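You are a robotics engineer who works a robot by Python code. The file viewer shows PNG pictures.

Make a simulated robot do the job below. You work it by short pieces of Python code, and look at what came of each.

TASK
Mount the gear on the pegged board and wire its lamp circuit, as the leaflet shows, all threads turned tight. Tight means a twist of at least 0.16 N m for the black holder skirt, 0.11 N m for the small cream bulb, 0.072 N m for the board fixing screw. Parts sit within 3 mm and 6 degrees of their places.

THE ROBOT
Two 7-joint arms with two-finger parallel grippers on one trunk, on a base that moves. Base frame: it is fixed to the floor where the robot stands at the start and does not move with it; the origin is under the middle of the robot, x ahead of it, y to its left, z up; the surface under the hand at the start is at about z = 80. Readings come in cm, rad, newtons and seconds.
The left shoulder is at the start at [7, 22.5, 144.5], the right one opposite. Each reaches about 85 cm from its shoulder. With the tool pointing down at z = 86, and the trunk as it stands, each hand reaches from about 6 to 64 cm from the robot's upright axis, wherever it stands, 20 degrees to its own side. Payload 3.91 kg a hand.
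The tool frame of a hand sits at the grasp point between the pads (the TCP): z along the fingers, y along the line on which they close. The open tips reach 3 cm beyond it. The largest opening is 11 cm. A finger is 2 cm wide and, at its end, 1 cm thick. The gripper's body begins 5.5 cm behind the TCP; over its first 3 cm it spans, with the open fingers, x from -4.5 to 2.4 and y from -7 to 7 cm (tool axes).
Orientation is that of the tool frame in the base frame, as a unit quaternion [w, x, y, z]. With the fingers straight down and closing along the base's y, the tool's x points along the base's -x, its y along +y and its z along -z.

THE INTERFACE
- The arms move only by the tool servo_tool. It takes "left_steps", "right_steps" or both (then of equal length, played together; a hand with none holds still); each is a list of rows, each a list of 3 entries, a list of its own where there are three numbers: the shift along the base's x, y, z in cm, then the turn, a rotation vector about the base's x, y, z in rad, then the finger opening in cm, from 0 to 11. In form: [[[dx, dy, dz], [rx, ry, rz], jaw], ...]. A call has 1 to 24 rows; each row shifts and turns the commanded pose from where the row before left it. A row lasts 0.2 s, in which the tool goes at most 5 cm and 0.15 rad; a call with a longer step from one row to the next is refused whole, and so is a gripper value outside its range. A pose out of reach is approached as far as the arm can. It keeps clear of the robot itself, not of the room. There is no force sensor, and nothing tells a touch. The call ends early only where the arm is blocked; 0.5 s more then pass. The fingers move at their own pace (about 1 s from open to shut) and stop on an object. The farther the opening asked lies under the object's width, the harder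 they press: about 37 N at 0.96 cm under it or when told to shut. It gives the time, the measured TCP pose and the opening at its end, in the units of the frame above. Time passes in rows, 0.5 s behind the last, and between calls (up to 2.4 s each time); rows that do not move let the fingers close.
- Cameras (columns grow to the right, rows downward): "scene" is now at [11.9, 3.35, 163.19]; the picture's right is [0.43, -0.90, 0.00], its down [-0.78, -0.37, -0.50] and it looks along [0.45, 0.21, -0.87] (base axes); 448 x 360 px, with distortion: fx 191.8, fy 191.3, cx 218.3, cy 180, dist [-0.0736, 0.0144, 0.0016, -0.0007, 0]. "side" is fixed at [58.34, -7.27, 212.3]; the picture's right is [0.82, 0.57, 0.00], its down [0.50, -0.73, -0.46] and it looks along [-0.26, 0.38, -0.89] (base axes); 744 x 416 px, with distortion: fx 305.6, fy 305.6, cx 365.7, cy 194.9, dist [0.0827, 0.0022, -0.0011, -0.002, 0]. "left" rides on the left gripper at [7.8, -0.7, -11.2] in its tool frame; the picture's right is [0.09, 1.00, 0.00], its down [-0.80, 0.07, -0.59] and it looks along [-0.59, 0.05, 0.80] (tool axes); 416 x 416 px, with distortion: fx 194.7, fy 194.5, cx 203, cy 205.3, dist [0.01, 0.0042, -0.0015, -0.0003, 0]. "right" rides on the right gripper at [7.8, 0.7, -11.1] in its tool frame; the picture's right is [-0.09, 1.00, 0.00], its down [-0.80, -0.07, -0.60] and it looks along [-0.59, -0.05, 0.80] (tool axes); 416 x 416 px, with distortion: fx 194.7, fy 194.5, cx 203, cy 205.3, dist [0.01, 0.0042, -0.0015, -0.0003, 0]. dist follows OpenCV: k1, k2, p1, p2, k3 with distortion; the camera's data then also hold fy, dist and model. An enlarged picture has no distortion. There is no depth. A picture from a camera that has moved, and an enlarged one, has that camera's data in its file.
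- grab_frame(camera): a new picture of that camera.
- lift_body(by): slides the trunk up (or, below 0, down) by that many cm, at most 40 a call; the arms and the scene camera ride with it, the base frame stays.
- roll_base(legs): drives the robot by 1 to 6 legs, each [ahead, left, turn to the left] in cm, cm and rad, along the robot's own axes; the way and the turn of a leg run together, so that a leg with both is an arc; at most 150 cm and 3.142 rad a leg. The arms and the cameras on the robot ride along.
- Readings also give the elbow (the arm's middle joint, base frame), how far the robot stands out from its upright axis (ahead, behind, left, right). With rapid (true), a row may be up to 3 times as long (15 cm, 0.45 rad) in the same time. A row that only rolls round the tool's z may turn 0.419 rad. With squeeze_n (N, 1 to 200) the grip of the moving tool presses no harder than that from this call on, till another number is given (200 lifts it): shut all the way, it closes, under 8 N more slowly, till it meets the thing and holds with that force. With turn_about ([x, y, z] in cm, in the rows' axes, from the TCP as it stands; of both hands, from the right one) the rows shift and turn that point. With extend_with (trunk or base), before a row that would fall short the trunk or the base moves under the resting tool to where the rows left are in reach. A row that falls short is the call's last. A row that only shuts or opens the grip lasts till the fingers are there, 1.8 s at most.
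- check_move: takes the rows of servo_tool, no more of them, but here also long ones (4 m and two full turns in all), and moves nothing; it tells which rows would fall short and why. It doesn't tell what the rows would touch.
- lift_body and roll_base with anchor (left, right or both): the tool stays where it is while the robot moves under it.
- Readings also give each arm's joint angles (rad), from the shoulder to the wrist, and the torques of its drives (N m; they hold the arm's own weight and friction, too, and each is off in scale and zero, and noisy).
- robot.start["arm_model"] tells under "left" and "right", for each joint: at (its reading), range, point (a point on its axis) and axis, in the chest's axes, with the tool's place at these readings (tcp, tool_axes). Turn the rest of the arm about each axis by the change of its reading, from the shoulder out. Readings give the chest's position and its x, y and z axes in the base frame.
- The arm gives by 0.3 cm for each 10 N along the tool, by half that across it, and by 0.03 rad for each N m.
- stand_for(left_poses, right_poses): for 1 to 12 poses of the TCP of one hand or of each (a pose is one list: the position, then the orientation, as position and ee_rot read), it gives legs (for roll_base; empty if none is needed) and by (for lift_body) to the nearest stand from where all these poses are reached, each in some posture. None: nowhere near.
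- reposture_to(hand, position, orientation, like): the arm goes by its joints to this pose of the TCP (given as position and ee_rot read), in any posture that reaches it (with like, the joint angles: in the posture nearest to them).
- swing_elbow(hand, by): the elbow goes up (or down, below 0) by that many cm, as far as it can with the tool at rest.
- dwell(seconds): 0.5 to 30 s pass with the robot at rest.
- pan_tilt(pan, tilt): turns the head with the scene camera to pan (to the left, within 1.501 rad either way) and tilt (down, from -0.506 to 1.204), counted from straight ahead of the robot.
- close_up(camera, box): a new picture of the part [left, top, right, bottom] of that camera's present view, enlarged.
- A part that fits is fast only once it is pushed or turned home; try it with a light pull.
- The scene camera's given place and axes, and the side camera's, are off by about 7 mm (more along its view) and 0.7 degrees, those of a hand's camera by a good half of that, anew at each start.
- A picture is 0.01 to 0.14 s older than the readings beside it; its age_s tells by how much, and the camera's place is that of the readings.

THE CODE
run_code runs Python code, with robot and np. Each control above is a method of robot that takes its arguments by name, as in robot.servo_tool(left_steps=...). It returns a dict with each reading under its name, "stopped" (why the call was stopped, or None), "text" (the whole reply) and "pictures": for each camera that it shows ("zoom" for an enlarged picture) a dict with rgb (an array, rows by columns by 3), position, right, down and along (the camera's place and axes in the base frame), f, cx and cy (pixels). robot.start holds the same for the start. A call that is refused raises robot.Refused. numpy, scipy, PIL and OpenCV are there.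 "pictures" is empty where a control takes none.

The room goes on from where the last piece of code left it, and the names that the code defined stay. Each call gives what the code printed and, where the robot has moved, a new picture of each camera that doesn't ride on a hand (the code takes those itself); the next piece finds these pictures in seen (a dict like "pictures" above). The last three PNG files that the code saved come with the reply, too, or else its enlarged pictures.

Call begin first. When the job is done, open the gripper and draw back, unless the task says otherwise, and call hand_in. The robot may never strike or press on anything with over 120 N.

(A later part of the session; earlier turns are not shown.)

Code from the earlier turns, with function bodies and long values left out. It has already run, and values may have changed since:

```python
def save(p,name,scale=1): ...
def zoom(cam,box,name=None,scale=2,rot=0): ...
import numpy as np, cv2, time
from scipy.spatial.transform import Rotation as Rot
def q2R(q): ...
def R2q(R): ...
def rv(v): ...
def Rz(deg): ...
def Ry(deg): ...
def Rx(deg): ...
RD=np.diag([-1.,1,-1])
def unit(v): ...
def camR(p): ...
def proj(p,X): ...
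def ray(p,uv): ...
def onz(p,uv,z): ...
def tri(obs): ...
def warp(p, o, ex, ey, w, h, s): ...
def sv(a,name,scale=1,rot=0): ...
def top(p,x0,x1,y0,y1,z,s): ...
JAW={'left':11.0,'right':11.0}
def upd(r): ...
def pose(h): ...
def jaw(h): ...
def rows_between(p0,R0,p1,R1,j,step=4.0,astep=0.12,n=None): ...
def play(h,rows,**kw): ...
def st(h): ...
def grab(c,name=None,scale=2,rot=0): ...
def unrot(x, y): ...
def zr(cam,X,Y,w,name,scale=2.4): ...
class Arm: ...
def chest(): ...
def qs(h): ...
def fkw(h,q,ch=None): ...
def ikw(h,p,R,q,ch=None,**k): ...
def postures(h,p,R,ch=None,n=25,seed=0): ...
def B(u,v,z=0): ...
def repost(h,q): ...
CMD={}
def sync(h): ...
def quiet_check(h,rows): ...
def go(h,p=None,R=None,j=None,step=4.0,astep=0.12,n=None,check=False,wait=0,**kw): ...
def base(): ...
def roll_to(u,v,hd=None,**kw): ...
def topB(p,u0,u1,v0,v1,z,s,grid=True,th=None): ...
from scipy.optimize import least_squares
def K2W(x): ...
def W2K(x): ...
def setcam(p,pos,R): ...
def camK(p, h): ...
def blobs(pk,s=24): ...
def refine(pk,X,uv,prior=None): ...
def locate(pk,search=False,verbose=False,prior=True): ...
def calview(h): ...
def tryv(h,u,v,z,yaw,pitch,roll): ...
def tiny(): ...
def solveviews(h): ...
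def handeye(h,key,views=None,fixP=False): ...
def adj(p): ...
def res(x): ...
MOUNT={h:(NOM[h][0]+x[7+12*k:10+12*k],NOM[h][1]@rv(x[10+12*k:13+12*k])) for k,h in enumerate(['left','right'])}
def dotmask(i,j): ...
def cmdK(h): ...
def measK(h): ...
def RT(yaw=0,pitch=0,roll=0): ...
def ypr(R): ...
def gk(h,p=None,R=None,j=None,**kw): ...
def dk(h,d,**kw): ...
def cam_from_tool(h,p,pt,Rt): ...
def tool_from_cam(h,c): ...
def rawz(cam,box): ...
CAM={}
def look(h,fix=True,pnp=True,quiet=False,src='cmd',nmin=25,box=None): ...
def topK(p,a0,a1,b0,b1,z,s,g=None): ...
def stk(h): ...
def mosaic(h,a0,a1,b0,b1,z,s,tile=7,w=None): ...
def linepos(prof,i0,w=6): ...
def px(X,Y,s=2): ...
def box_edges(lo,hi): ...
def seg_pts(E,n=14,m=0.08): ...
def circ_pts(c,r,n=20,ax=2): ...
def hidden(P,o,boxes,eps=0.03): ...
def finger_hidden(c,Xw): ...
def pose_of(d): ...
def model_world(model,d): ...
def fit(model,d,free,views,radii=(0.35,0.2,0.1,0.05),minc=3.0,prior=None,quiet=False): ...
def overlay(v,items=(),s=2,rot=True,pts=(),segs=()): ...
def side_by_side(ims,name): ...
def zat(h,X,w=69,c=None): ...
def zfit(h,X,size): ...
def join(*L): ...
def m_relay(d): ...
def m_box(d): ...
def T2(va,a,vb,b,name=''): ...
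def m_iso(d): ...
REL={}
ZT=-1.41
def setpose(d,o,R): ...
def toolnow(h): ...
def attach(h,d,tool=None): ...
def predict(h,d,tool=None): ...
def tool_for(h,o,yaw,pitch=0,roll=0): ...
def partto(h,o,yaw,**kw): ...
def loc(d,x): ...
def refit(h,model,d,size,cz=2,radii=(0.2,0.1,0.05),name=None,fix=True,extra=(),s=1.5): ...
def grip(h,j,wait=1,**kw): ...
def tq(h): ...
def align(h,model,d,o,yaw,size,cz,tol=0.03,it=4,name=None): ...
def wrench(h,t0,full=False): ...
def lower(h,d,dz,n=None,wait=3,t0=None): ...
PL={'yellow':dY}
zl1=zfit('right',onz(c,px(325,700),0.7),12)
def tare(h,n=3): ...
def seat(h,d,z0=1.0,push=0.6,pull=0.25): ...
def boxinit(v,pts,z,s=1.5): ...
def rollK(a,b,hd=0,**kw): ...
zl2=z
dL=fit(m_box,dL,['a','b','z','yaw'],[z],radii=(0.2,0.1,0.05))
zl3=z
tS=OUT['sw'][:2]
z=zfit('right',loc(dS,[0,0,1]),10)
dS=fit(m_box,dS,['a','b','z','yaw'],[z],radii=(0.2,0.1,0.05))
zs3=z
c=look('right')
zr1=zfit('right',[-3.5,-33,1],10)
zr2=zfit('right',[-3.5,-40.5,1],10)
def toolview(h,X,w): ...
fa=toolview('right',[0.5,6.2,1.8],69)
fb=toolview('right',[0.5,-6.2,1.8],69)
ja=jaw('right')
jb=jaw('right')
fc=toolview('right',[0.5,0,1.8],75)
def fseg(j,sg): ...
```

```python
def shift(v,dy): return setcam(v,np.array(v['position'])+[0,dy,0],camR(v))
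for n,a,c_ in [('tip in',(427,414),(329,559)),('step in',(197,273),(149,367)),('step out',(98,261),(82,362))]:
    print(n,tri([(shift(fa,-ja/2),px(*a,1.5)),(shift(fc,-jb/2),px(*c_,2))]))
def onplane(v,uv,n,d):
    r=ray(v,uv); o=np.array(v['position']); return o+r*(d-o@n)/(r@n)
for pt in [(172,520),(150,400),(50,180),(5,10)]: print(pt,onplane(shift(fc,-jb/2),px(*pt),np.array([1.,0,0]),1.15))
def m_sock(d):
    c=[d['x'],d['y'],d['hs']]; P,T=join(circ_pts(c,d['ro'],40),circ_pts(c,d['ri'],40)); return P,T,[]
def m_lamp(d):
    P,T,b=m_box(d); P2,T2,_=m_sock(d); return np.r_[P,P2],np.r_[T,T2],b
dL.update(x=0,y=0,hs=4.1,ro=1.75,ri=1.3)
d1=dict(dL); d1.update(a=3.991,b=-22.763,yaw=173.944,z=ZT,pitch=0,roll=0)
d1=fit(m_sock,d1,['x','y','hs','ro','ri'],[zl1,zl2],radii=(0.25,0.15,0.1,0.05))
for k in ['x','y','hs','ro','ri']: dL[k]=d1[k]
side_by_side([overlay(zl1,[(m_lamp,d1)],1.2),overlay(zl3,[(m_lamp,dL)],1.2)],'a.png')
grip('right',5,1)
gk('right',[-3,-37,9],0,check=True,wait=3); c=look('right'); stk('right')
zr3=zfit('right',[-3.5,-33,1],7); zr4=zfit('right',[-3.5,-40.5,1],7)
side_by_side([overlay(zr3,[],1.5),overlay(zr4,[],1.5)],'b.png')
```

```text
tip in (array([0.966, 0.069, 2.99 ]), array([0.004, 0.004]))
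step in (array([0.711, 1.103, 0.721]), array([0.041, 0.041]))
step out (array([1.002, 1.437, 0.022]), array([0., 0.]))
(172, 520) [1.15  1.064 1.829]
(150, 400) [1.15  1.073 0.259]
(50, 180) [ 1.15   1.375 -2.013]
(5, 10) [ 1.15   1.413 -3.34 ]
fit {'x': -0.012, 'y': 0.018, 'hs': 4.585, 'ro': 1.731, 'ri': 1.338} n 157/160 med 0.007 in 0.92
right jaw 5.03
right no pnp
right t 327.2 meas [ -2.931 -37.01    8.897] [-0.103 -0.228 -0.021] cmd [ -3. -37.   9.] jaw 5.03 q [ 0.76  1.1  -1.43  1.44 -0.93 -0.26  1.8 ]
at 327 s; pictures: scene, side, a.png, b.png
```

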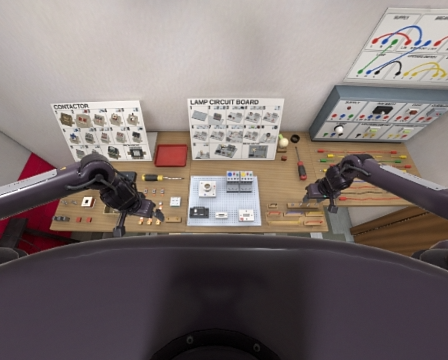

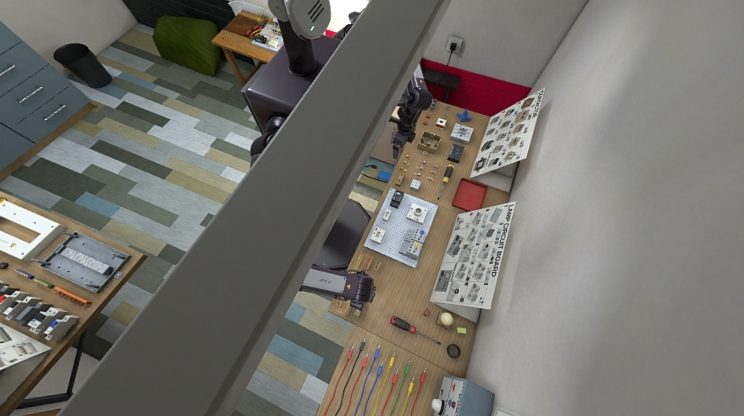

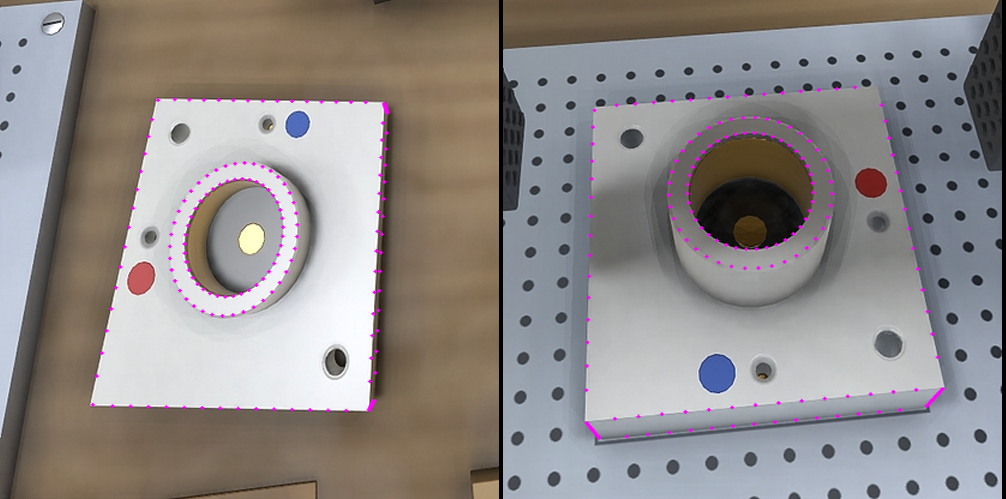

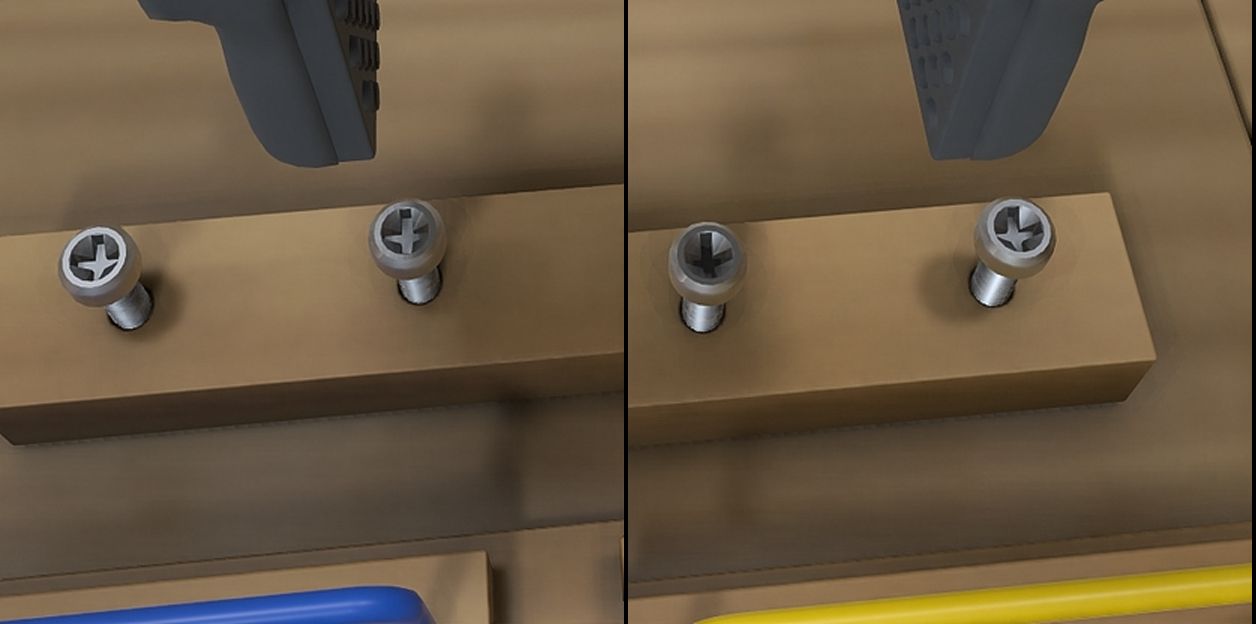

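```python
lib9 = r'''
import inspect
def mw(model,d,v):
    o,R=pose_of(d); oc=(np.array(v['position'])-o)@R
    out=model(d,oc) if model.__code__.co_argcount==2 else model(d)
    P,T,boxes=out[:3]; vis=out[3] if len(out)>3 else np.ones(len(P),bool)
    return P@R.T+o,T@R.T,P,boxes,oc,vis
def fit(model,d,free,views,radii=(0.35,0.2,0.1,0.05),minc=3.0,prior=None,quiet=False,fingers=True):
    d=dict(d); ims=[cv2.GaussianBlur(np.asarray(v['rgb']).astype(np.float32),(0,0),0.7) for v in views]
    for rad in radii:
        obs=[]
        for v,im in zip(views,ims):
            X,T,P,boxes,oc,vis=mw(model,d,v)
            uv=proj(v,X); H,W=im.shape[:2]
            ok=vis&~hidden(P,oc,boxes)&(uv[:,0]>3)&(uv[:,0]<W-4)&(uv[:,1]>3)&(uv[:,1]<H-4)
            if fingers: ok&=~finger_hidden(v,X)
            if not ok.any(): continue
            idx=np.where(ok)[0]; t=proj(v,X[idx]+0.01*T[idx])-uv[idx]; t/=np.linalg.norm(t,axis=1,keepdims=True)+1e-12; nrm=np.c_[-t[:,1],t[:,0]]
            sc=v['f']/np.linalg.norm(X[idx].mean(0)-v['position']); r=max(rad*sc,2.0); s=np.arange(-r-0.5,r+0.51,0.5)
            prof=0
            for k in (-1.5,0,1.5):
                q=(uv[idx][:,None]+nrm[:,None]*s[None,:,None]+k*t[:,None]).astype(np.float32)
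                prof=prof+cv2.remap(im,q[...,0],q[...,1],cv2.INTER_LINEAR,borderMode=cv2.BORDER_REPLICATE)/3
            g=np.linalg.norm(prof[:,2:]-prof[:,:-2],axis=2)/1.732; ss=s[1:-1]
            pk=np.zeros_like(g,bool); pk[:,1:-1]=(g[:,1:-1]>=g[:,:-2])&(g[:,1:-1]>=g[:,2:])
            w=np.sqrt(g)*pk*np.exp(-0.5*(ss/r)**2); i=w.argmax(1); ar=np.arange(len(i)); good=(w[ar,i]>0)&(g[ar,i]>minc)
            i=np.clip(i,1,len(ss)-2); a,b,c=g[ar,i-1],g[ar,i],g[ar,i+1]; off=ss[i]+0.25*np.clip((a-c)/np.minimum(a-2*b+c,-1e-6),-1,1)
            obs.append((v,idx[good],(uv[idx]+nrm*off[:,None])[good],nrm[good],sc,len(idx)))
        def f(x):
            e=dict(d); e.update(zip(free,x))
            out=[((proj(v,mw(model,e,v)[0][idx])-q)*n).sum(1)/sc for v,idx,q,n,sc,_ in obs]
            out.append([(e[k]-m)/sg*0.02 for k,(m,sg) in (prior or {}).items()])
            out.append((x-np.array([d[k] for k in free]))*np.array([1e-3 if k in('yaw','pitch','roll') else 1e-2 for k in free]))
            return np.concatenate(out)
        s=least_squares(f,np.array([d[k] for k in free],float),loss='cauchy',f_scale=max(rad/4,0.012))
        d.update(zip(free,[float(x) for x in s.x]))
    n=sum(len(o[1]) for o in obs); e=s.fun[:n]; d['in']=float((np.abs(e)<0.03).mean()) if n else 0
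    if not quiet:
        print('fit',{k:round(d[k],3) for k in free},'n %d/%d'%(n,sum(o[5] for o in obs)),'med %.3f'%np.median(np.abs(e)),'in %.2f'%d['in'])
    return d
def overlay(v,items=(),s=2,rot=True,pts=(),segs=()):
    im=cv2.resize(np.asarray(v['rgb']).astype(np.uint8),None,fx=s,fy=s,interpolation=cv2.INTER_CUBIC)
    def q(u): return tuple(np.round(((np.array(u)+0.5)*s-0.5)*8).astype(int).tolist())
    for model,d in items:
        X,T,P,boxes,oc,vis=mw(model,d,v); ok=vis&~hidden(P,oc,boxes)
        for u in proj(v,X[ok]): cv2.circle(im,q(u),8,(255,0,255),-1,cv2.LINE_AA,3)
    for X in pts: cv2.circle(im,q(proj(v,X)),16,(0,255,0),-1,cv2.LINE_AA,3)
    for X,Y in segs: cv2.line(im,q(proj(v,X)),q(proj(v,Y)),(0,255,0),1,cv2.LINE_AA,3)
    return im[::-1,::-1] if rot else im
def cyl_sil(p0,p1,r,oc,n=8):
    p0=np.array(p0,float); p1=np.array(p1,float); ax=unit(p1-p0); w=oc-p0; w=w-ax*(w@ax); D=np.linalg.norm(w); w=w/D; s=np.cross(ax,w)
    c=r/D; E=[(p0+r*(w*c+sg*s*np.sqrt(1-c*c)),p1+r*(w*c+sg*s*np.sqrt(1-c*c))) for sg in (1,-1)]
    return seg_pts(E,n)
def front(P,oc,c=(0,0)):
    n=P[:,:2]-np.array(c); return ((oc[:2]-P[:,:2])*n).sum(1)>0
def disc_hides(P,oc,z,r):
    t=(z-P[:,2])/(oc[2]-P[:,2]); Q=P+(oc-P)*t[:,None]; return (t>0)&(t<1)&(np.hypot(Q[:,0],Q[:,1])<r)
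def m_screw(d,oc):
    # origin: underside of the head
    A=circ_pts([0,0,d['hh']],d['rt'],28); Bc=circ_pts([0,0,0],d['rh'],36); C=circ_pts([0,0,d['hm']],d['rh'],36)
    Sh=cyl_sil([0,0,0],[0,0,-d['show']],d['rs'],oc,14)
    P,T=join(A,Bc,C,Sh)
    vis=np.r_[np.ones(28,bool),front(Bc[0],oc),~front(C[0],oc)&~disc_hides(C[0],oc,d['hh'],d['rt']),~disc_hides(Sh[0],oc,0,d['rh']+0.03)]
    return P,T,[],vis
'''
open('/workdir/lib9.py','w').write(lib9)
exec(lib9)
SC=[]
for n,va,a,ha,vb,b,hb in [(1,zr1,(180,272),(156,316),zr3,(97,256),(130,307)),(2,zr1,(379,257),(346,299),zr3,(406,229),(419,283)),(3,zr2,(186,277),(148,315),zr4,(80,253),(75,312)),(4,zr2,(362,263),(315,301),zr4,(388,227),(364,286))]:
    X,r=tri([(va,px(*a,1.5)),(vb,px(*b,1.5))]); H,r2=tri([(va,px(*ha,1.5)),(vb,px(*hb,1.5))]); print(n,X,r,H,r2); SC.append((X,H,va,vb))
X,H,va,vb=SC[1]
dsc=dict(a=X[0],b=X[1],z=X[2]-0.38,yaw=0,pitch=0,roll=0,hh=0.38,hm=0.28,rh=0.42,rt=0.34,rs=0.22,show=1.0)
dsc=fit(m_screw,dsc,['a','b','z','hh','hm','rh','rt','rs'],[va,vb],radii=(0.08,0.05,0.03),fingers=False)
def crop(v,X,w):
    u,vv=proj(v,X); u0=int(np.clip(round(u-w/2),0,v['rgb'].shape[1]-w)); v0=int(np.clip(round(vv-w/2),0,v['rgb'].shape[0]-w)); q=dict(v); q['rgb']=v['rgb'][v0:v0+w,u0:u0+w]; q['cx']=v['cx']-u0; q['cy']=v['cy']-v0; return q
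side_by_side([overlay(crop(v,loc(dsc,[0,0,-0.3]),120),[(m_screw,dsc)],4) for v in (va,vb)],'a.png')
```

```text
1 [ -2.916 -30.606   1.699] [0.004 0.004] [ -2.974 -30.594   0.072] [0.01 0.01]
2 [ -2.9   -34.231   1.646] [0.012 0.012] [ -2.964 -34.219   0.06 ] [0.005 0.005]
3 [ -2.87  -37.875   1.602] [0.011 0.011] [ -2.941 -37.869   0.016] [0.023 0.023]
4 [ -2.868 -41.523   1.586] [0.015 0.015] [ -2.92  -41.517  -0.02 ] [0.018 0.018]
fit {'a': -2.914, 'b': -34.249, 'z': 1.293, 'hh': 0.339, 'hm': 0.24, 'rh': 0.443, 'rt': 0.327, 'rs': 0.253} n 124/140 med 0.007 in 0.87
at 327 s; pictures: a.png
```

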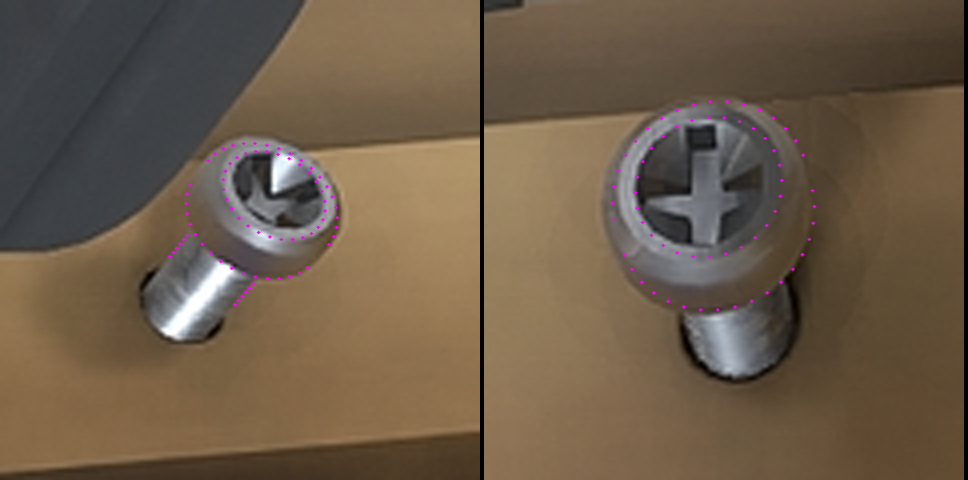

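```python
def obs_pose(h,X,az,el,dist,off=10):
    # camera stands at azimuth az (deg, direction from target to camera), elevation el; target lies off deg from the tool z toward the fingers
    d=np.array([np.cos(np.radians(el))*np.cos(np.radians(az)),np.cos(np.radians(el))*np.sin(np.radians(az)),np.sin(np.radians(el))])
    R=RT(az-180,-(90-el-off)); cam=np.array(X,float)+dist*d; return cam-R@MOUNT[h][0],R
p,R=obs_pose('left',[-8,-9.5,2.5],90,28,33); print(p,ypr(R),'tips',p+3*R[:,2])
gk('left',[-8,22,22],RT(-60,-30),11,check=True); gk('left',p,R,check=True,wait=2); stk('left'); c=look('left')
sv(c,'a.png',1.5,180)
X=SC[0][0]
gk('right',[X[0],X[1],6.2],0,2.0,check=True,wait=3); c=look('right'); stk('right')
ds=dict(dsc); ds.update(a=X[0],b=X[1],z=X[2]-0.35,rs=0.225,show=0.9)
z=zat('right',X); sv(overlay(z,[(m_screw,ds)],1.5),'b.png')
```

```text
[-7.439  6.514 17.558] [-90. -52.   0.] tips [-7.439  4.15  15.711]
left t 332.1 meas [-7.491  6.275 17.727] [-89.728 -51.987  -0.238] cmd [-7.439  6.514 17.558] jaw 10.96 q [ 0.68  0.93 -1.45  1.81 -0.51  0.14  0.54]
left pnp n 229 rms 0.14 tool [-7.421  6.389 17.643] [-89.628 -51.933  -0.209] d [ 0.018 -0.125  0.086] [0.001 0.002 0.004]
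right pnp n 43 rms 0.12 tool [ -3.051 -30.54    6.129] [-0.069  0.077  0.054] d [-0.135  0.066 -0.071] [ 0.001  0.001 -0.001]
right t 333.1 meas [ -3.146 -30.596   6.267] [-0.103 -0.114 -0.011] cmd [ -3.051 -30.54    6.129] jaw 2.05 q [ 0.75  0.97 -1.47  1.44 -0.9  -0.35  1.9 ]
at 333 s; pictures: scene, side, a.png, b.png
```

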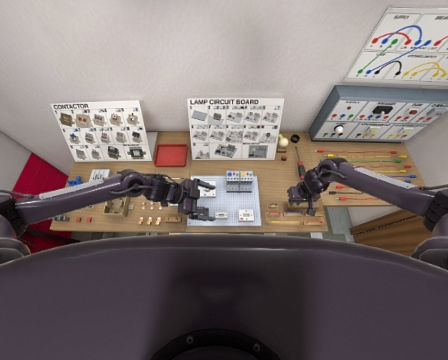

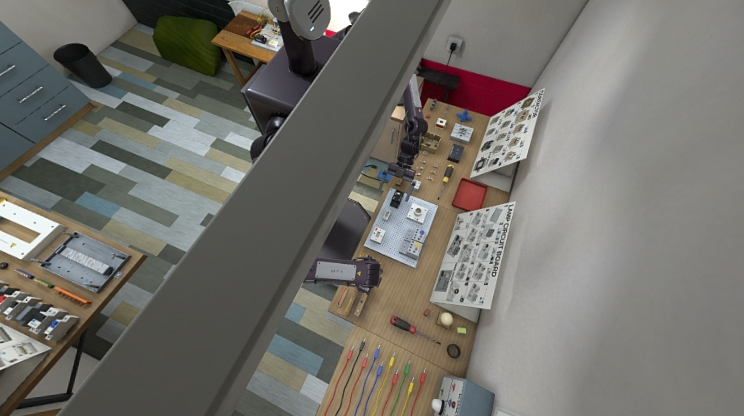

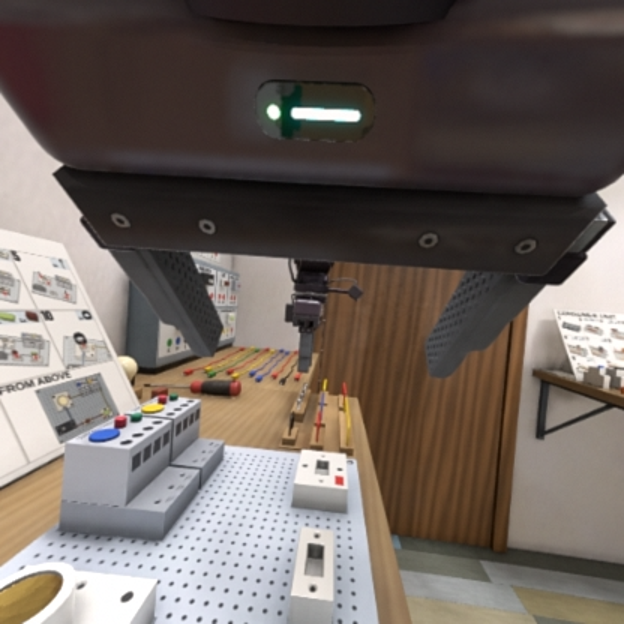

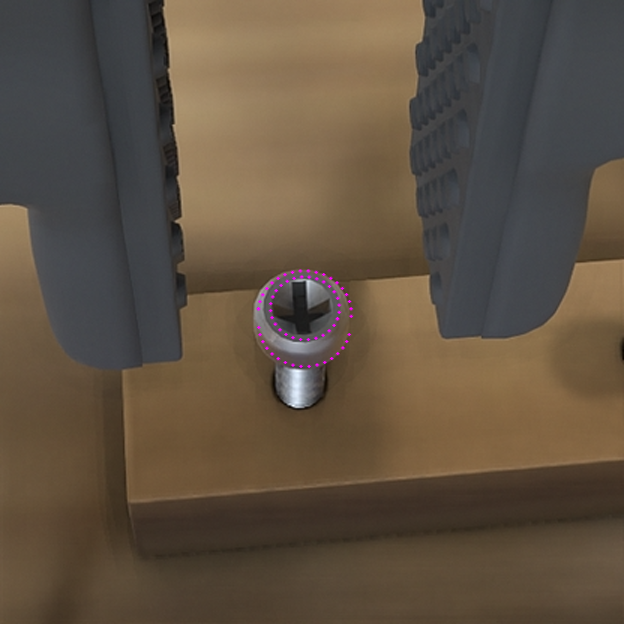

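```python
zo=zat('left',X)
ds=fit(m_screw,ds,['a','b','z','hh','hm','rh','rt','rs'],[zr1,z],radii=(0.06,0.04,0.03),fingers=False)
pt,Rt=toolnow('right')
segs=[(pt+Rt@a,pt+Rt@b) for a,b in [([1,1.02,3],[-1,1.02,3]),([1,1.02,3],[1,1.02,1]),([-1,1.02,3],[-1,1.02,1])]]
side_by_side([overlay(crop(zo,X+[0,0,0.6],120),[(m_screw,ds)],5,segs=segs),overlay(crop(z,X,150),[(m_screw,ds)],4)],'a.png')
```

```text
<string>:52: RuntimeWarning: invalid value encountered in sqrt
fit {'a': -2.98, 'b': -30.567, 'z': 1.461, 'hh': 0.296, 'hm': 0.258, 'rh': 0.452, 'rt': 0.321, 'rs': 0.253} n 122/134 med 0.004 in 0.95
at 333 s; pictures: a.png
```

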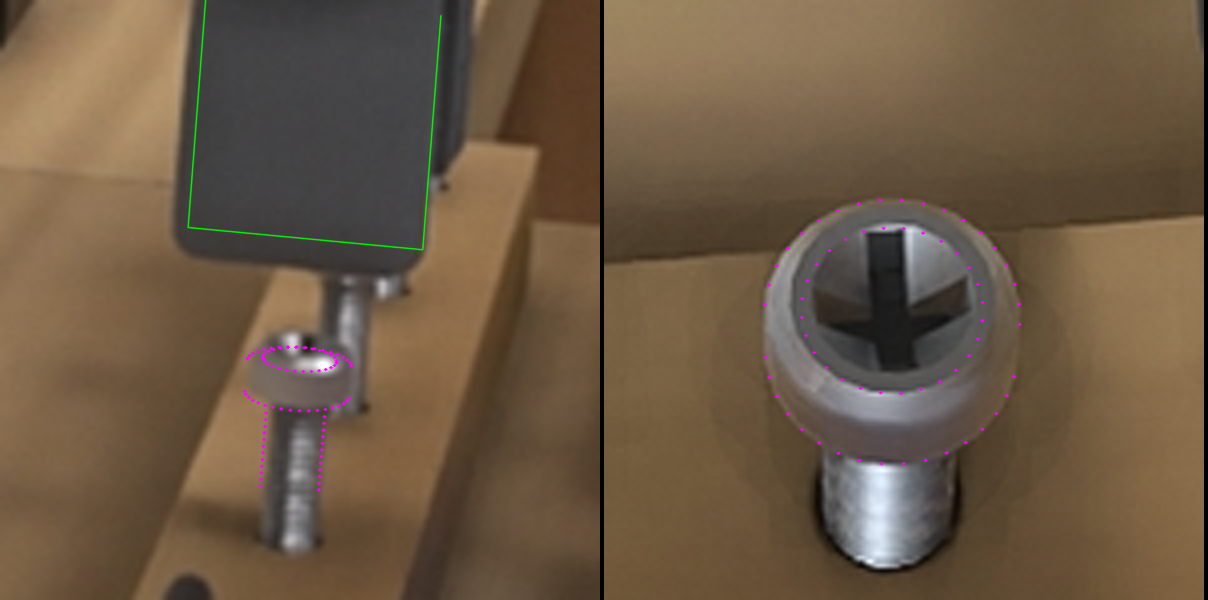

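```python
def toolto(h,p,R,tol=0.04,it=4,nmin=25,**kw):
    for i in range(it):
        gk(h,p,R,wait=2,**kw); c=look(h,quiet=True,nmin=nmin)
        if c['n']==0: print('no pnp'); return
        e=cmdK(h)[0]-p
        if np.abs(e).max()<tol: break
    print('toolto err',e,'n',c['n'],'tries',i+1)
ds.update(hh=0.36,hm=0.27,rt=0.34,rh=0.45,rs=0.245)
toolto('right',np.array([ds['a'],ds['b'],4.41]),0,step=1,j=1.6)
z=zat('right',loc(ds,[0,0,0])); 
ds=fit(m_screw,ds,['a','b'],[z],radii=(0.12,0.06,0.03),fingers=False)
pt,Rt=toolnow('right'); print('rel',Rt.T@(pose_of(ds)[0]-pt))
look('left',quiet=True); zo=zat('left',loc(ds,[0,0,0]))
side_by_side([overlay(crop(zo,loc(ds,[0,0,0]),120),[(m_screw,ds)],4),overlay(crop(z,loc(ds,[0,0,0]),240),[(m_screw,ds)],2)],'a.png')
```

```text
no pnp
fit {'a': -2.995, 'b': -30.452} n 56/66 med 0.004 in 1.00
rel [0.014 0.115 2.949]
at 335 s; pictures: scene, side, a.png
```

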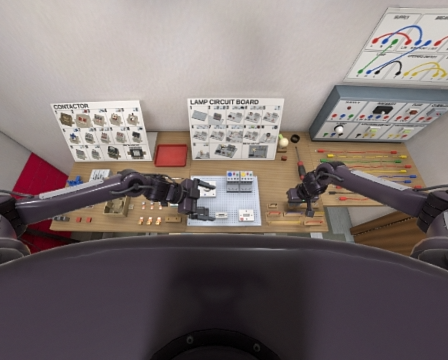

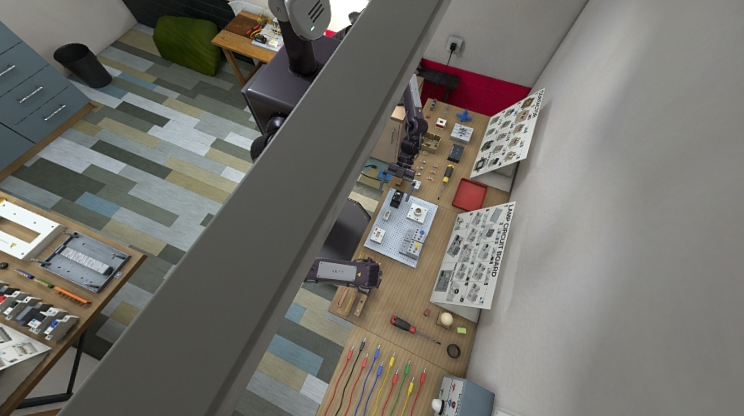

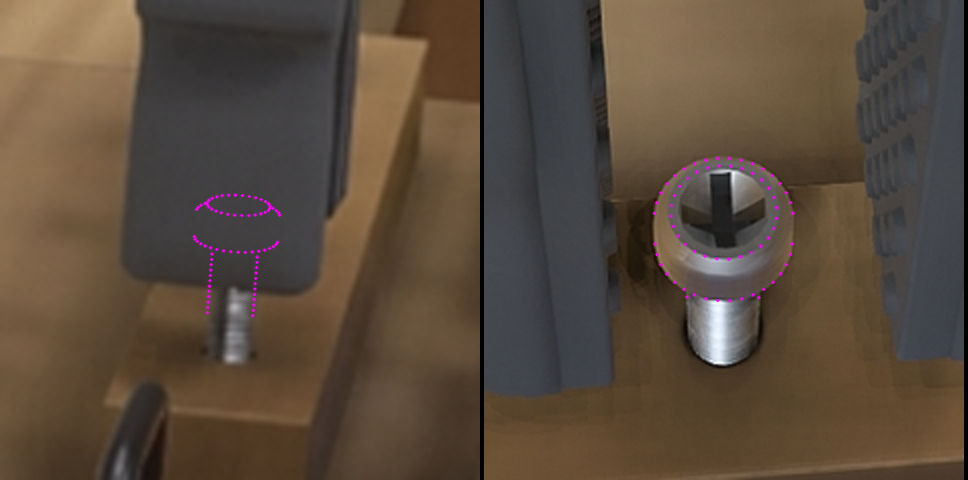

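```python
dk('right',[0,0.115,0],wait=1)
grip('right',0,2,squeeze_n=30)
dk('right',[0,0,2.0],step=0.4,wait=0); dk('right',[0,0,3],wait=1)
look('right',quiet=True); REL['right']=(np.array([0,0,2.95]),RD.T); ds=predict('right',ds)
z=zat('right',loc(ds,[0,0,-1]))
gk('right',[-6.24,-9.47,9.6],0,wait=3); look('right'); look('left'); stk('right')
ds=predict('right',ds); z=zat('right',loc(ds,[0,0,-1])); zo=zat('left',loc(ds,[0,0,-1.5]))
side_by_side([overlay(crop(zo,loc(ds,[0,0,-1.5]),208),[(m_screw,ds)],3),overlay(crop(z,loc(ds,[0,0,-1]),208),[(m_screw,ds)],3)],'a.png')
```

```text
right jaw 0.79
right pnp n 263 rms 0.13 tool [-6.097 -9.547  9.681] [-0.259 -0.016 -0.171] d [ 0.143 -0.077  0.081] [-0.003 -0.    -0.005]
left pnp n 235 rms 0.14 tool [-7.392  6.493 17.634] [-89.591 -51.951  -0.218] d [ 0.009  0.083 -0.008] [-0.001 -0.     0.   ]
right t 341.0 meas [-6.104 -9.604  9.637] [-0.331 -0.093 -0.239] cmd [-6.097 -9.547  9.681] jaw 0.79 q [ 0.77  0.59 -1.46  1.6  -1.18 -0.65  2.42]
at 341 s; pictures: scene, side, a.png
```

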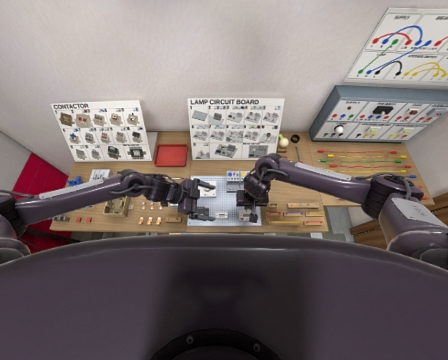

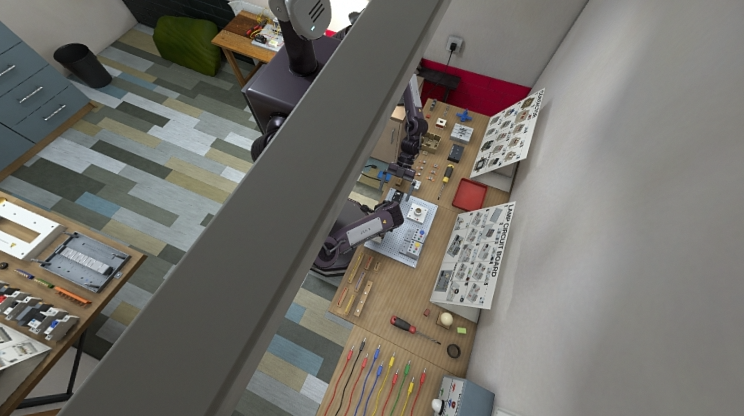

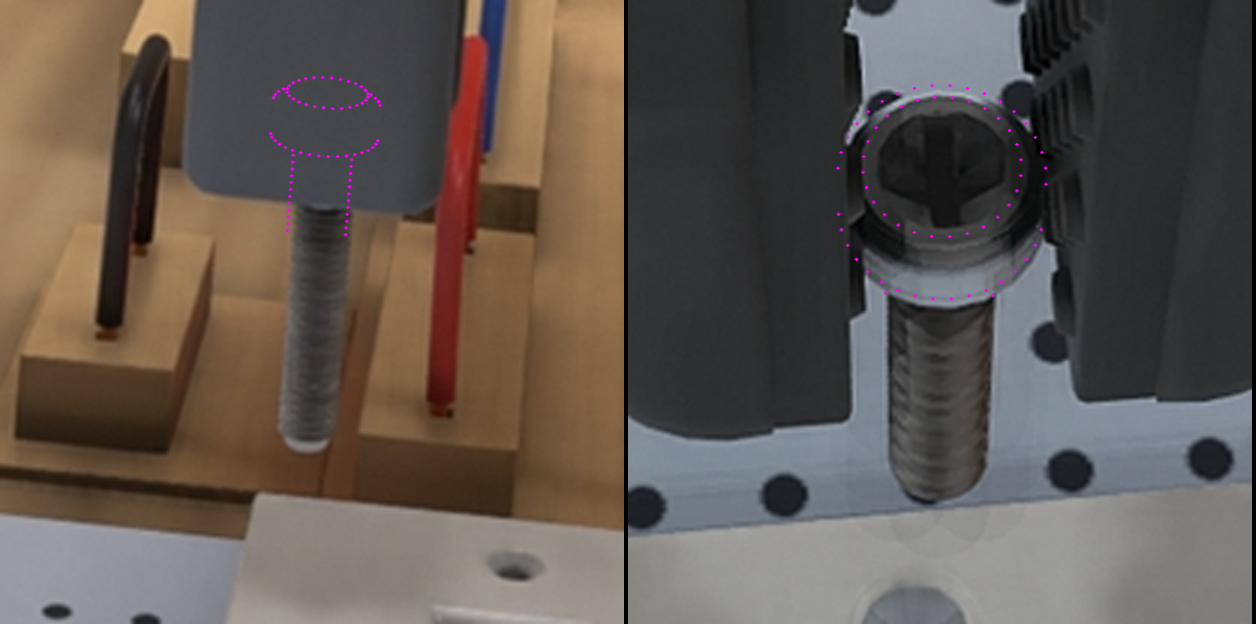

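```python
def m_screw2(d,oc):
    A=circ_pts([0,0,d['hh']],d['rt'],28); Bc=circ_pts([0,0,0],d['rh'],36); C=circ_pts([0,0,d['hm']],d['rh'],36)
    Sh=cyl_sil([0,0,0],[0,0,-d['Ls']+0.05],d['rs'],oc,24); E=circ_pts([0,0,-d['Ls']],d['rs']-0.03,30)
    P,T=join(A,Bc,C,Sh,E)
    vis=np.r_[np.ones(28,bool),front(Bc[0],oc),~front(C[0],oc)&~disc_hides(C[0],oc,d['hh'],d['rt']),~disc_hides(Sh[0],oc,0,d['rh']+0.03),front(E[0],oc)]
    return P,T,[],vis
def withtool(v,h):
    v=dict(v); v['tool']=toolnow(h)+(jaw(h),); return v
ds['Ls']=2.6; ds['rs']=0.245
zo=withtool(zo,'right')
ds=fit(m_screw2,ds,['a','b','z','pitch','roll','Ls','rs'],[z,zo],radii=(0.15,0.08,0.04,0.03))
attach('right',ds); print(REL['right'][0])
def m_hole(d): P,T=circ_pts([0,0,0],d['r'],32); return P,T,[]
def hole(v,X,r,radii=(0.1,0.05,0.03),free=('a','b','r'),quiet=False):
    d=dict(a=X[0],b=X[1],z=X[2],yaw=0,r=r); return fit(m_hole,d,list(free),v if isinstance(v,list) else [v],radii=radii,fingers=False,quiet=quiet,minc=1.5)
H1=hole(zs3,loc(dS,[1.74,0,2.13]),0.28); H2=hole(zs3,loc(dS,[-1.74,0,2.13]),0.28)
side_by_side([overlay(crop(zo,loc(ds,[0,0,-1.5]),160),[(m_screw2,ds)],3),overlay(crop(z,loc(ds,[0,0,-1]),240),[(m_screw2,ds)],2),overlay(crop(zs3,loc(dS,[0,0,2.13]),200),[(m_hole,H1),(m_hole,H2)],2.4)],'a.png')
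```

```text
fit {'a': -6.131, 'b': -9.561, 'z': 6.718, 'pitch': 0.396, 'roll': -0.095, 'Ls': 2.572, 'rs': 0.244} n 122/134 med 0.004 in 0.98
[ 0.035 -0.006  2.963]
fit {'a': -6.229, 'b': -9.46, 'r': 0.288} n 32/32 med 0.004 in 1.00
fit {'a': -9.718, 'b': -9.458, 'r': 0.297} n 32/32 med 0.003 in 0.97
at 341 s; pictures: a.png
```

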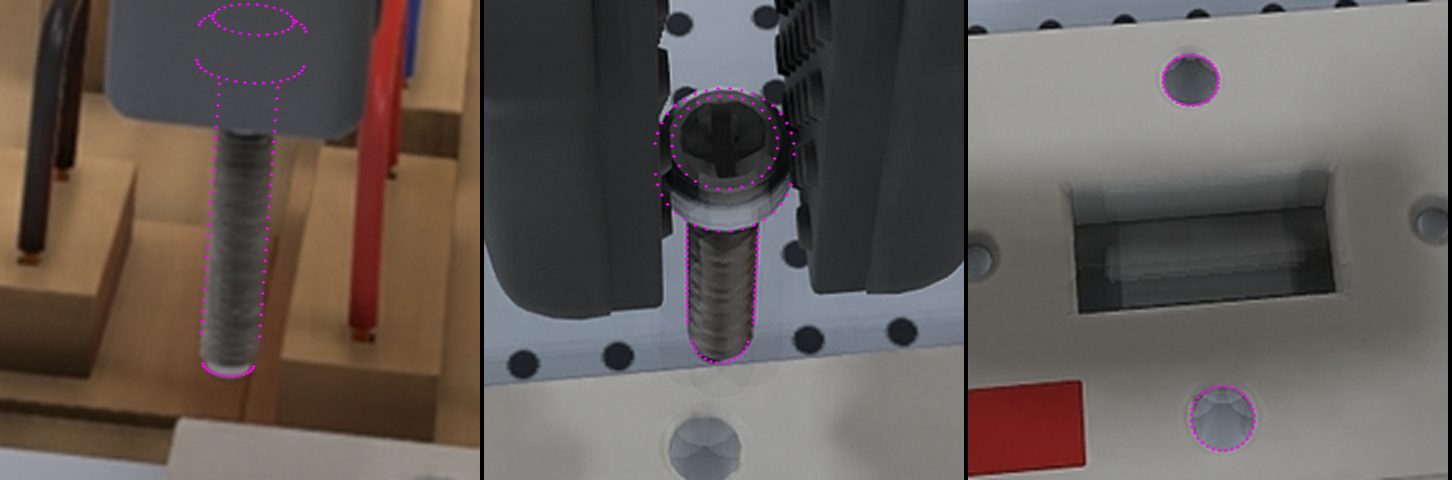

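```python
def spin(h,deg,dz=0,rate=0.4,wait=0,j=None):
    p,R=CMD[h]; ax=-R[:,2]; n=int(np.ceil(abs(np.radians(deg))/rate)); j=JAW[h] if j is None else j
    rows=[[[0,0,dz/n],(ax*np.radians(deg)/n).tolist(),float(j)] for i in range(n)]+[[[0,0,0],[0,0,0],float(j)]]*wait
    r=play(h,rows)
    CMD[h]=(p+[0,0,dz],rv(ax*np.radians(deg))@R)
    bad=r['stopped'] or any(w in r['text'] for w in ('short','block','reach'))
    if bad: print(r['text']); raise RuntimeError('spin did not finish')
    return r
p,R=obs_pose('left',[-8,-9.5,2.5],90,27,37); gk('left',p,R,wait=2); look('left')
r=spin('right',270,wait=2); stk('right'); print([l for l in r['text'].split('\n') if 'allow' in l])
look('right')
def tip_target(h,d,X,yaw):
    # tool pose with the screw upright and its tip at X
    return tool_for(h,np.array(X)+[0,0,d['Ls']],yaw)
def align2(h,d,o,yaw,tol=0.03,it=5,ztol=0.1):
    for i in range(it):
        partto(h,o,yaw,wait=2,step=1); look(h,quiet=True); d=predict(h,d)
        e=pose_of(d)[0]-o
        if np.abs(e[:2]).max()<tol and abs(e[2])<ztol: break
    print('err',e,np.round([d['yaw']-yaw,d['pitch'],d['roll']],2),'n',CAM[h]['n'],'tries',i+1)
    return d
ds=predict('right',ds)
hx=np.array([H1['a'],H1['b']])
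ds=align2('right',ds,np.r_[hx,2.13+0.25+ds['Ls']],ds['yaw'])
look('left',quiet=True); z=zat('right',loc(ds,[0,0,-1.5])); zo=withtool(zat('left',loc(ds,[0,0,-1.5])),'right')
side_by_side([overlay(crop(zo,loc(ds,[0,0,-1.5]),160),[(m_screw2,ds),(m_hole,H1)],3),overlay(crop(z,loc(ds,[0,0,-1]),240),[(m_screw2,ds),(m_hole,H1)],2)],'a.png')
```

```text
left pnp n 250 rms 0.14 tool [-7.379 10.358 19.109] [-90.224 -53.118   0.18 ] d [0.06  0.019 0.018] [-0.002 -0.002 -0.001]
right t 345.1 meas [-6.101 -9.37   9.527] [-90.47   -0.382  -0.278] cmd [-6.097 -9.547  9.681] jaw 0.79 q [ 1.3   0.43 -2.2   1.65 -0.85 -0.3  -1.94]
["right joints allow a turn about the tool's z of: [6.283, -1.222]"]
right pnp n 180 rms 0.22 tool [-6.1   -9.436  9.583] [-90.343  -0.245  -0.365] d [-0.003  0.11  -0.098] [-0.001  0.007 -0.001]
err [ 0.027 -0.008  0.022] [-0.03  0.01  0.05] n 169 tries 4
at 348 s; pictures: scene, side, a.png
```

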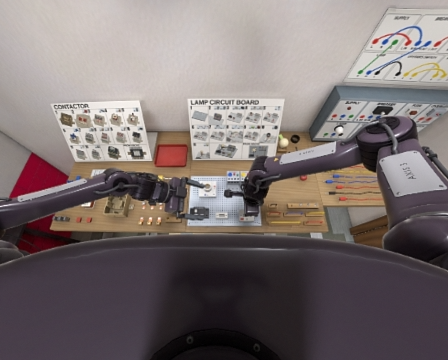

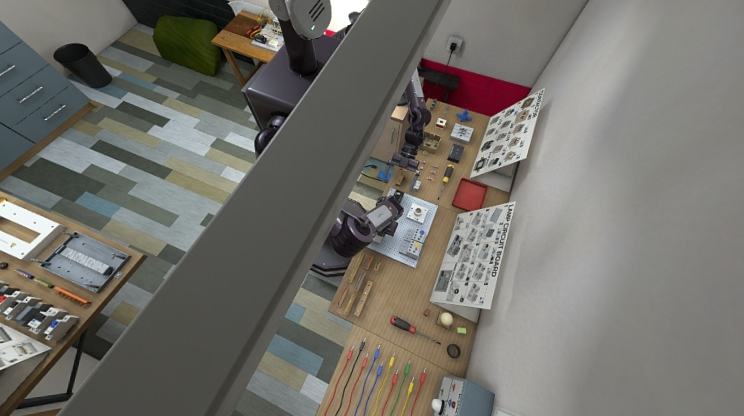

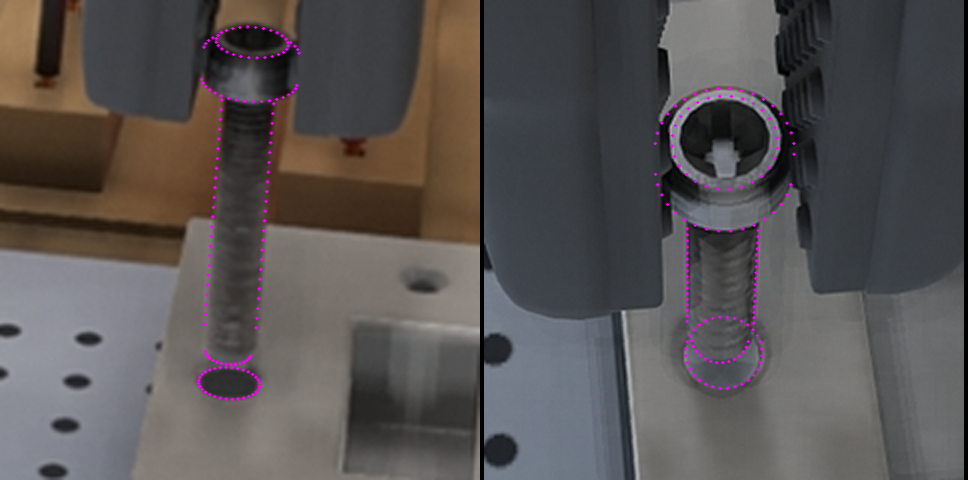

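```python
tare('right',2)
def descend(h,d,steps,lim=0.15):
    for dz in steps:
        d=lower(h,d,dz,wait=2)
        if toolnow(h)[0][2]-cmdK(h)[0][2]>lim: print('resistance'); break
    return d
ds=descend('right',ds,[0.3,0.3,0.5,0.6,0.5,0.2,0.15,0.15,0.15])
look('left',quiet=True); z=zat('right',loc(ds,[0,0,-.3])); zo=withtool(zat('left',loc(ds,[0,0,-.3])),'right')
side_by_side([overlay(crop(zo,loc(ds,[0,0,0]),120),[],4),overlay(crop(z,loc(ds,[0,0,0]),240),[],2)],'a.png')
```

```text
part [-6.209 -9.543  4.629] [-90.38   0.02   0.04] tool-cmd [-0.007 -0.076 -0.044] n 168 F [ 0.5  0.3 -0.6]
part [-6.213 -9.503  4.335] [-90.39   0.01   0.05] tool-cmd [-0.011 -0.036 -0.038] n 163 F [ 0.3 -0.   0.1]
part [-6.183 -9.519  3.823] [-90.36   0.01   0.04] tool-cmd [ 0.019 -0.052 -0.051] n 161 F [ 0.1 -0.2  1.4]
part [-6.157 -9.563  3.238] [-90.38   0.     0.04] tool-cmd [ 0.044 -0.095 -0.036] n 159 F [ 0.2 -0.1  0.3]
part [-6.228 -9.503  2.723] [-90.38   0.     0.01] tool-cmd [-0.024 -0.035 -0.051] n 152 F [-0.7 -1.5  2.8]
part [-6.238 -9.492  2.513] [-90.38   0.08   0.03] tool-cmd [-0.036 -0.028 -0.061] n 154 F [-0.2  1.  -0.9]
part [-6.237 -9.492  2.511] [-90.37   0.06  -0.01] tool-cmd [-0.032 -0.026  0.087] n 154 F [-3.4 -1.2  5.7]
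part [-6.238 -9.491  2.509] [-90.38   0.03   0.  ] tool-cmd [-0.033 -0.025  0.235] n 154 F [-1.8 -1.   8. ]
resistance
at 357 s; pictures: scene, side, a.png
```

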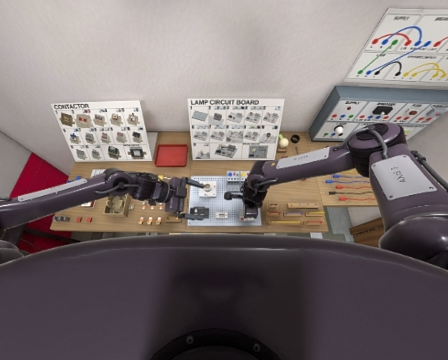

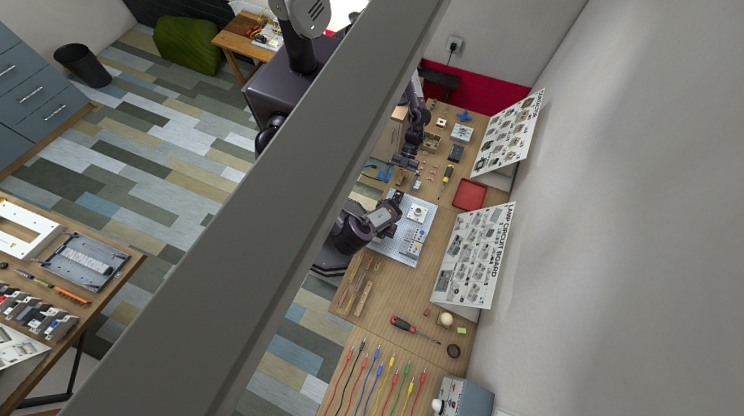

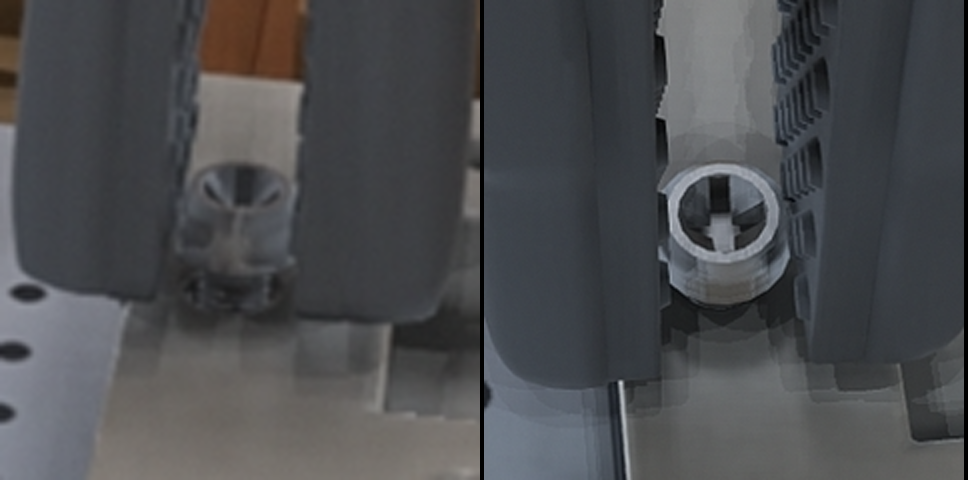

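```python
def probe(h,d=None,tag=''):
    look(h,fix=False,quiet=True,src='meas'); pt,Rt=toolnow(h); pc,Rc=cmdK(h)
    lag=np.degrees(Rot.from_matrix(Rt@Rc.T).as_rotvec())
    if d is not None: d=predict(h,d)
    print(tag,'yaw %.0f'%ypr(Rc)[0],'tool',pt,'t-c',pt-pc,'lag',np.round(lag,2),'n',CAM[h]['n'],'t7',tq(h)[6],'jaw',jaw(h),'' if d is None else 'z %.3f'%d['z'])
    return d
ds=probe('right',ds)
for i in range(3):
    spin('right',-90,wait=2,rate=0.3); ds=probe('right',ds)
look('left',quiet=True); z=zat('right',loc(ds,[0,0,-.3])); zo=withtool(zat('left',loc(ds,[0,0,-.3])),'right')
side_by_side([overlay(crop(zo,loc(ds,[0,0,0]),120),[],4),overlay(crop(z,loc(ds,[0,0,0]),240),[],2)],'a.png'); stk('right')
```

```text
yaw -90 tool [-6.228 -9.507  5.472] t-c [-0.033 -0.025  0.235] lag [ 0.03  0.06 -0.01] n 154 t7 0.03 jaw 0.79 z 2.509
 yaw 180 tool [-6.264 -9.475  5.449] t-c [-0.069  0.008  0.212] lag [0.14 0.2  0.11] n 250 t7 0.0 jaw 0.79 z 2.486
 yaw 90 tool [-6.237 -9.44   5.418] t-c [-0.042  0.042  0.181] lag [ 0.22 -0.04 -0.02] n 124 t7 -0.01 jaw 0.79 z 2.455
 yaw -0 tool [-6.208 -9.461  5.39 ] t-c [-0.013  0.021  0.154] lag [-0.   -0.1  -0.02] n 173 t7 0.03 jaw 0.79 z 2.428
right t 361.6 meas [-6.25  -9.515  5.517] [-0.445 -0.073 -0.467] cmd [-6.195 -9.482  5.237] jaw 0.79 q [ 0.35  0.47 -0.94  1.44 -1.12 -0.96  1.95]
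at 362 s; pictures: scene, side, a.png
```

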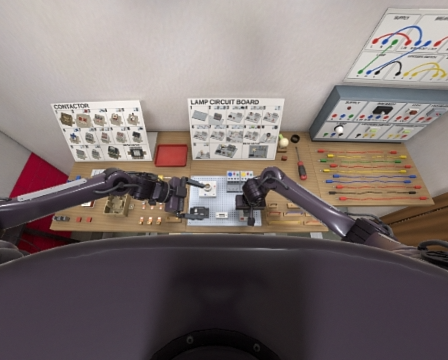

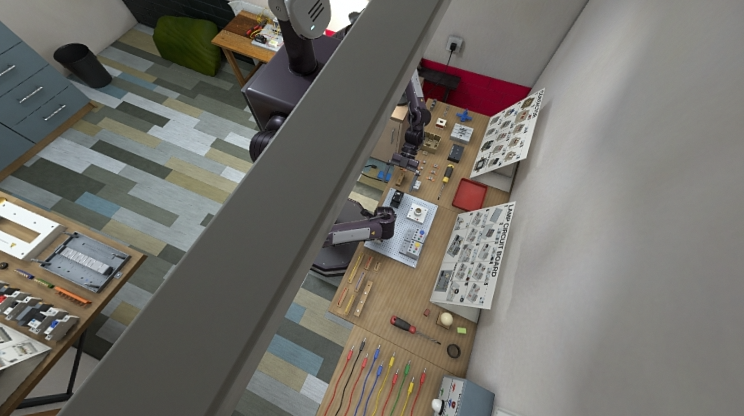

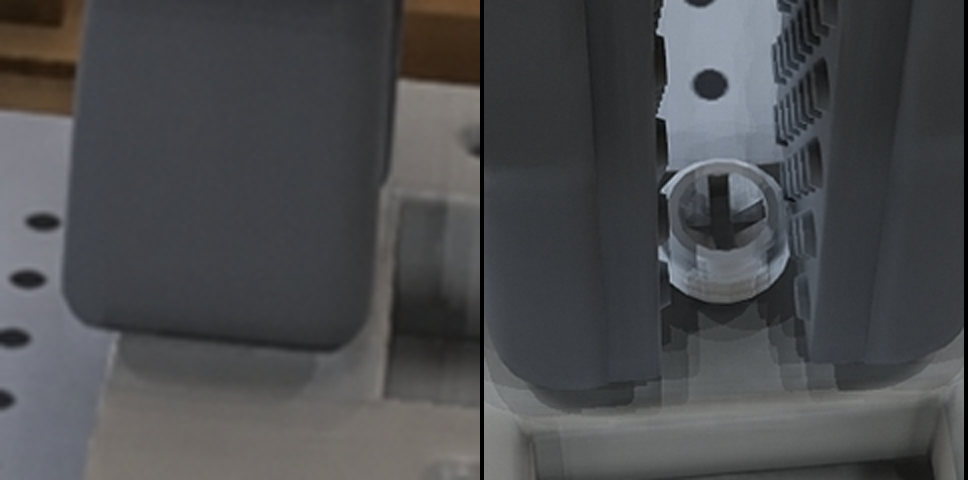

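```python
STRIP=[]
def headpic(h,ztop,tag=''):
    pt,Rt=toolnow(h); X=np.r_[SCR['c'],ztop]; z=zat(h,X)
    ex=-Rt[:,1]*[1,1,0]; ey=Rt[:,0]*[1,1,0]; ex=unit(ex); ey=unit(ey)
    im=warp(z,X-0.6*ex-0.6*ey,ex,ey,1.2,1.2,100).astype(np.float32); im=np.clip(im*(200/np.percentile(im[30:90,30:90],97)),0,255).astype(np.uint8).copy()
    cv2.putText(im,tag,(2,10),0,0.35,(255,255,0),1); STRIP.append(im); return z
def showstrip(name='a.png',n=9):
    L=STRIP+[np.zeros_like(STRIP[0])]*((-len(STRIP))%n); sv(np.concatenate([np.concatenate(L[i:i+n],1) for i in range(0,len(L),n)],0),name); STRIP.clear()
SCR={'c':np.array([-6.238,-9.47]),'z':2.428}
def regrip(h,F,yaw=270,up=3.05,op=1.55):
    e=toolnow(h)[0]-cmdK(h)[0]; dk(h,[0,0,e[2]])
    grip0=play(h,[[[0,0,0],[0,0,0],op]])
    dk(h,[0,0,0.5])
    y=ypr(cmdK(h)[1])[0]; y=(y+60)%360-60
    spin(h,yaw-y,wait=2); look(h,quiet=True)
    toolto(h,np.r_[SCR['c'],SCR['z']+up],yaw,tol=0.035,it=5)
    play(h,[[[0,0,0],[0,0,0],0.0]]*2,squeeze_n=F)
    look(h,fix=False,quiet=True); SCR['off']=toolnow(h)[0][2]-SCR['z']; print('regrip jaw',jaw(h),'off %.3f'%SCR['off'])
    headpic(h,SCR['z']+0.36,'grip')
def turn(h,deg,pre=0.0,pitch=0.11):
    spin(h,-deg,dz=-pitch*deg/360-pre,wait=2,rate=0.3); probe(h); z=toolnow(h)[0][2]-SCR['off']; print('   z %.3f dz %.3f'%(z,z-SCR['z'])); SCR['z']=z
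    headpic(h,SCR['z']+0.36,'%.2f'%z)
for k in range(2):
    regrip('right',14)
    turn('right',140,0.05); turn('right',140)
showstrip()
```

```text
toolto err [-0.014 -0.011 -0.021] n 152 tries 5
regrip jaw 0.83 off 3.018
 yaw 130 tool [-6.212 -9.518  5.407] t-c [ 0.04  -0.037  0.043] lag [-0.02  0.34 -0.2 ] n 198 t7 -0.02 jaw 0.82 
   z 2.389 dz -0.039
 yaw -10 tool [-6.273 -9.477  5.378] t-c [-0.022  0.004  0.057] lag [-0.09  0.13 -0.47] n 196 t7 -0.02 jaw 0.82 
   z 2.360 dz -0.029
toolto err [0.066 0.026 0.049] n 152 tries 5
regrip jaw 0.78 off 3.103
 yaw 130 tool [-6.193 -9.547  5.435] t-c [-0.021 -0.103  0.069] lag [ 0.19  0.15 -0.2 ] n 197 t7 -0.03 jaw 0.75 
   z 2.332 dz -0.028
 yaw -10 tool [-6.305 -9.468  5.413] t-c [-0.133 -0.024  0.09 ] lag [-0.17 -0.09 -0.33] n 193 t7 -0.03 jaw 0.75 
   z 2.310 dz -0.022
at 391 s; pictures: scene, side, a.png
```

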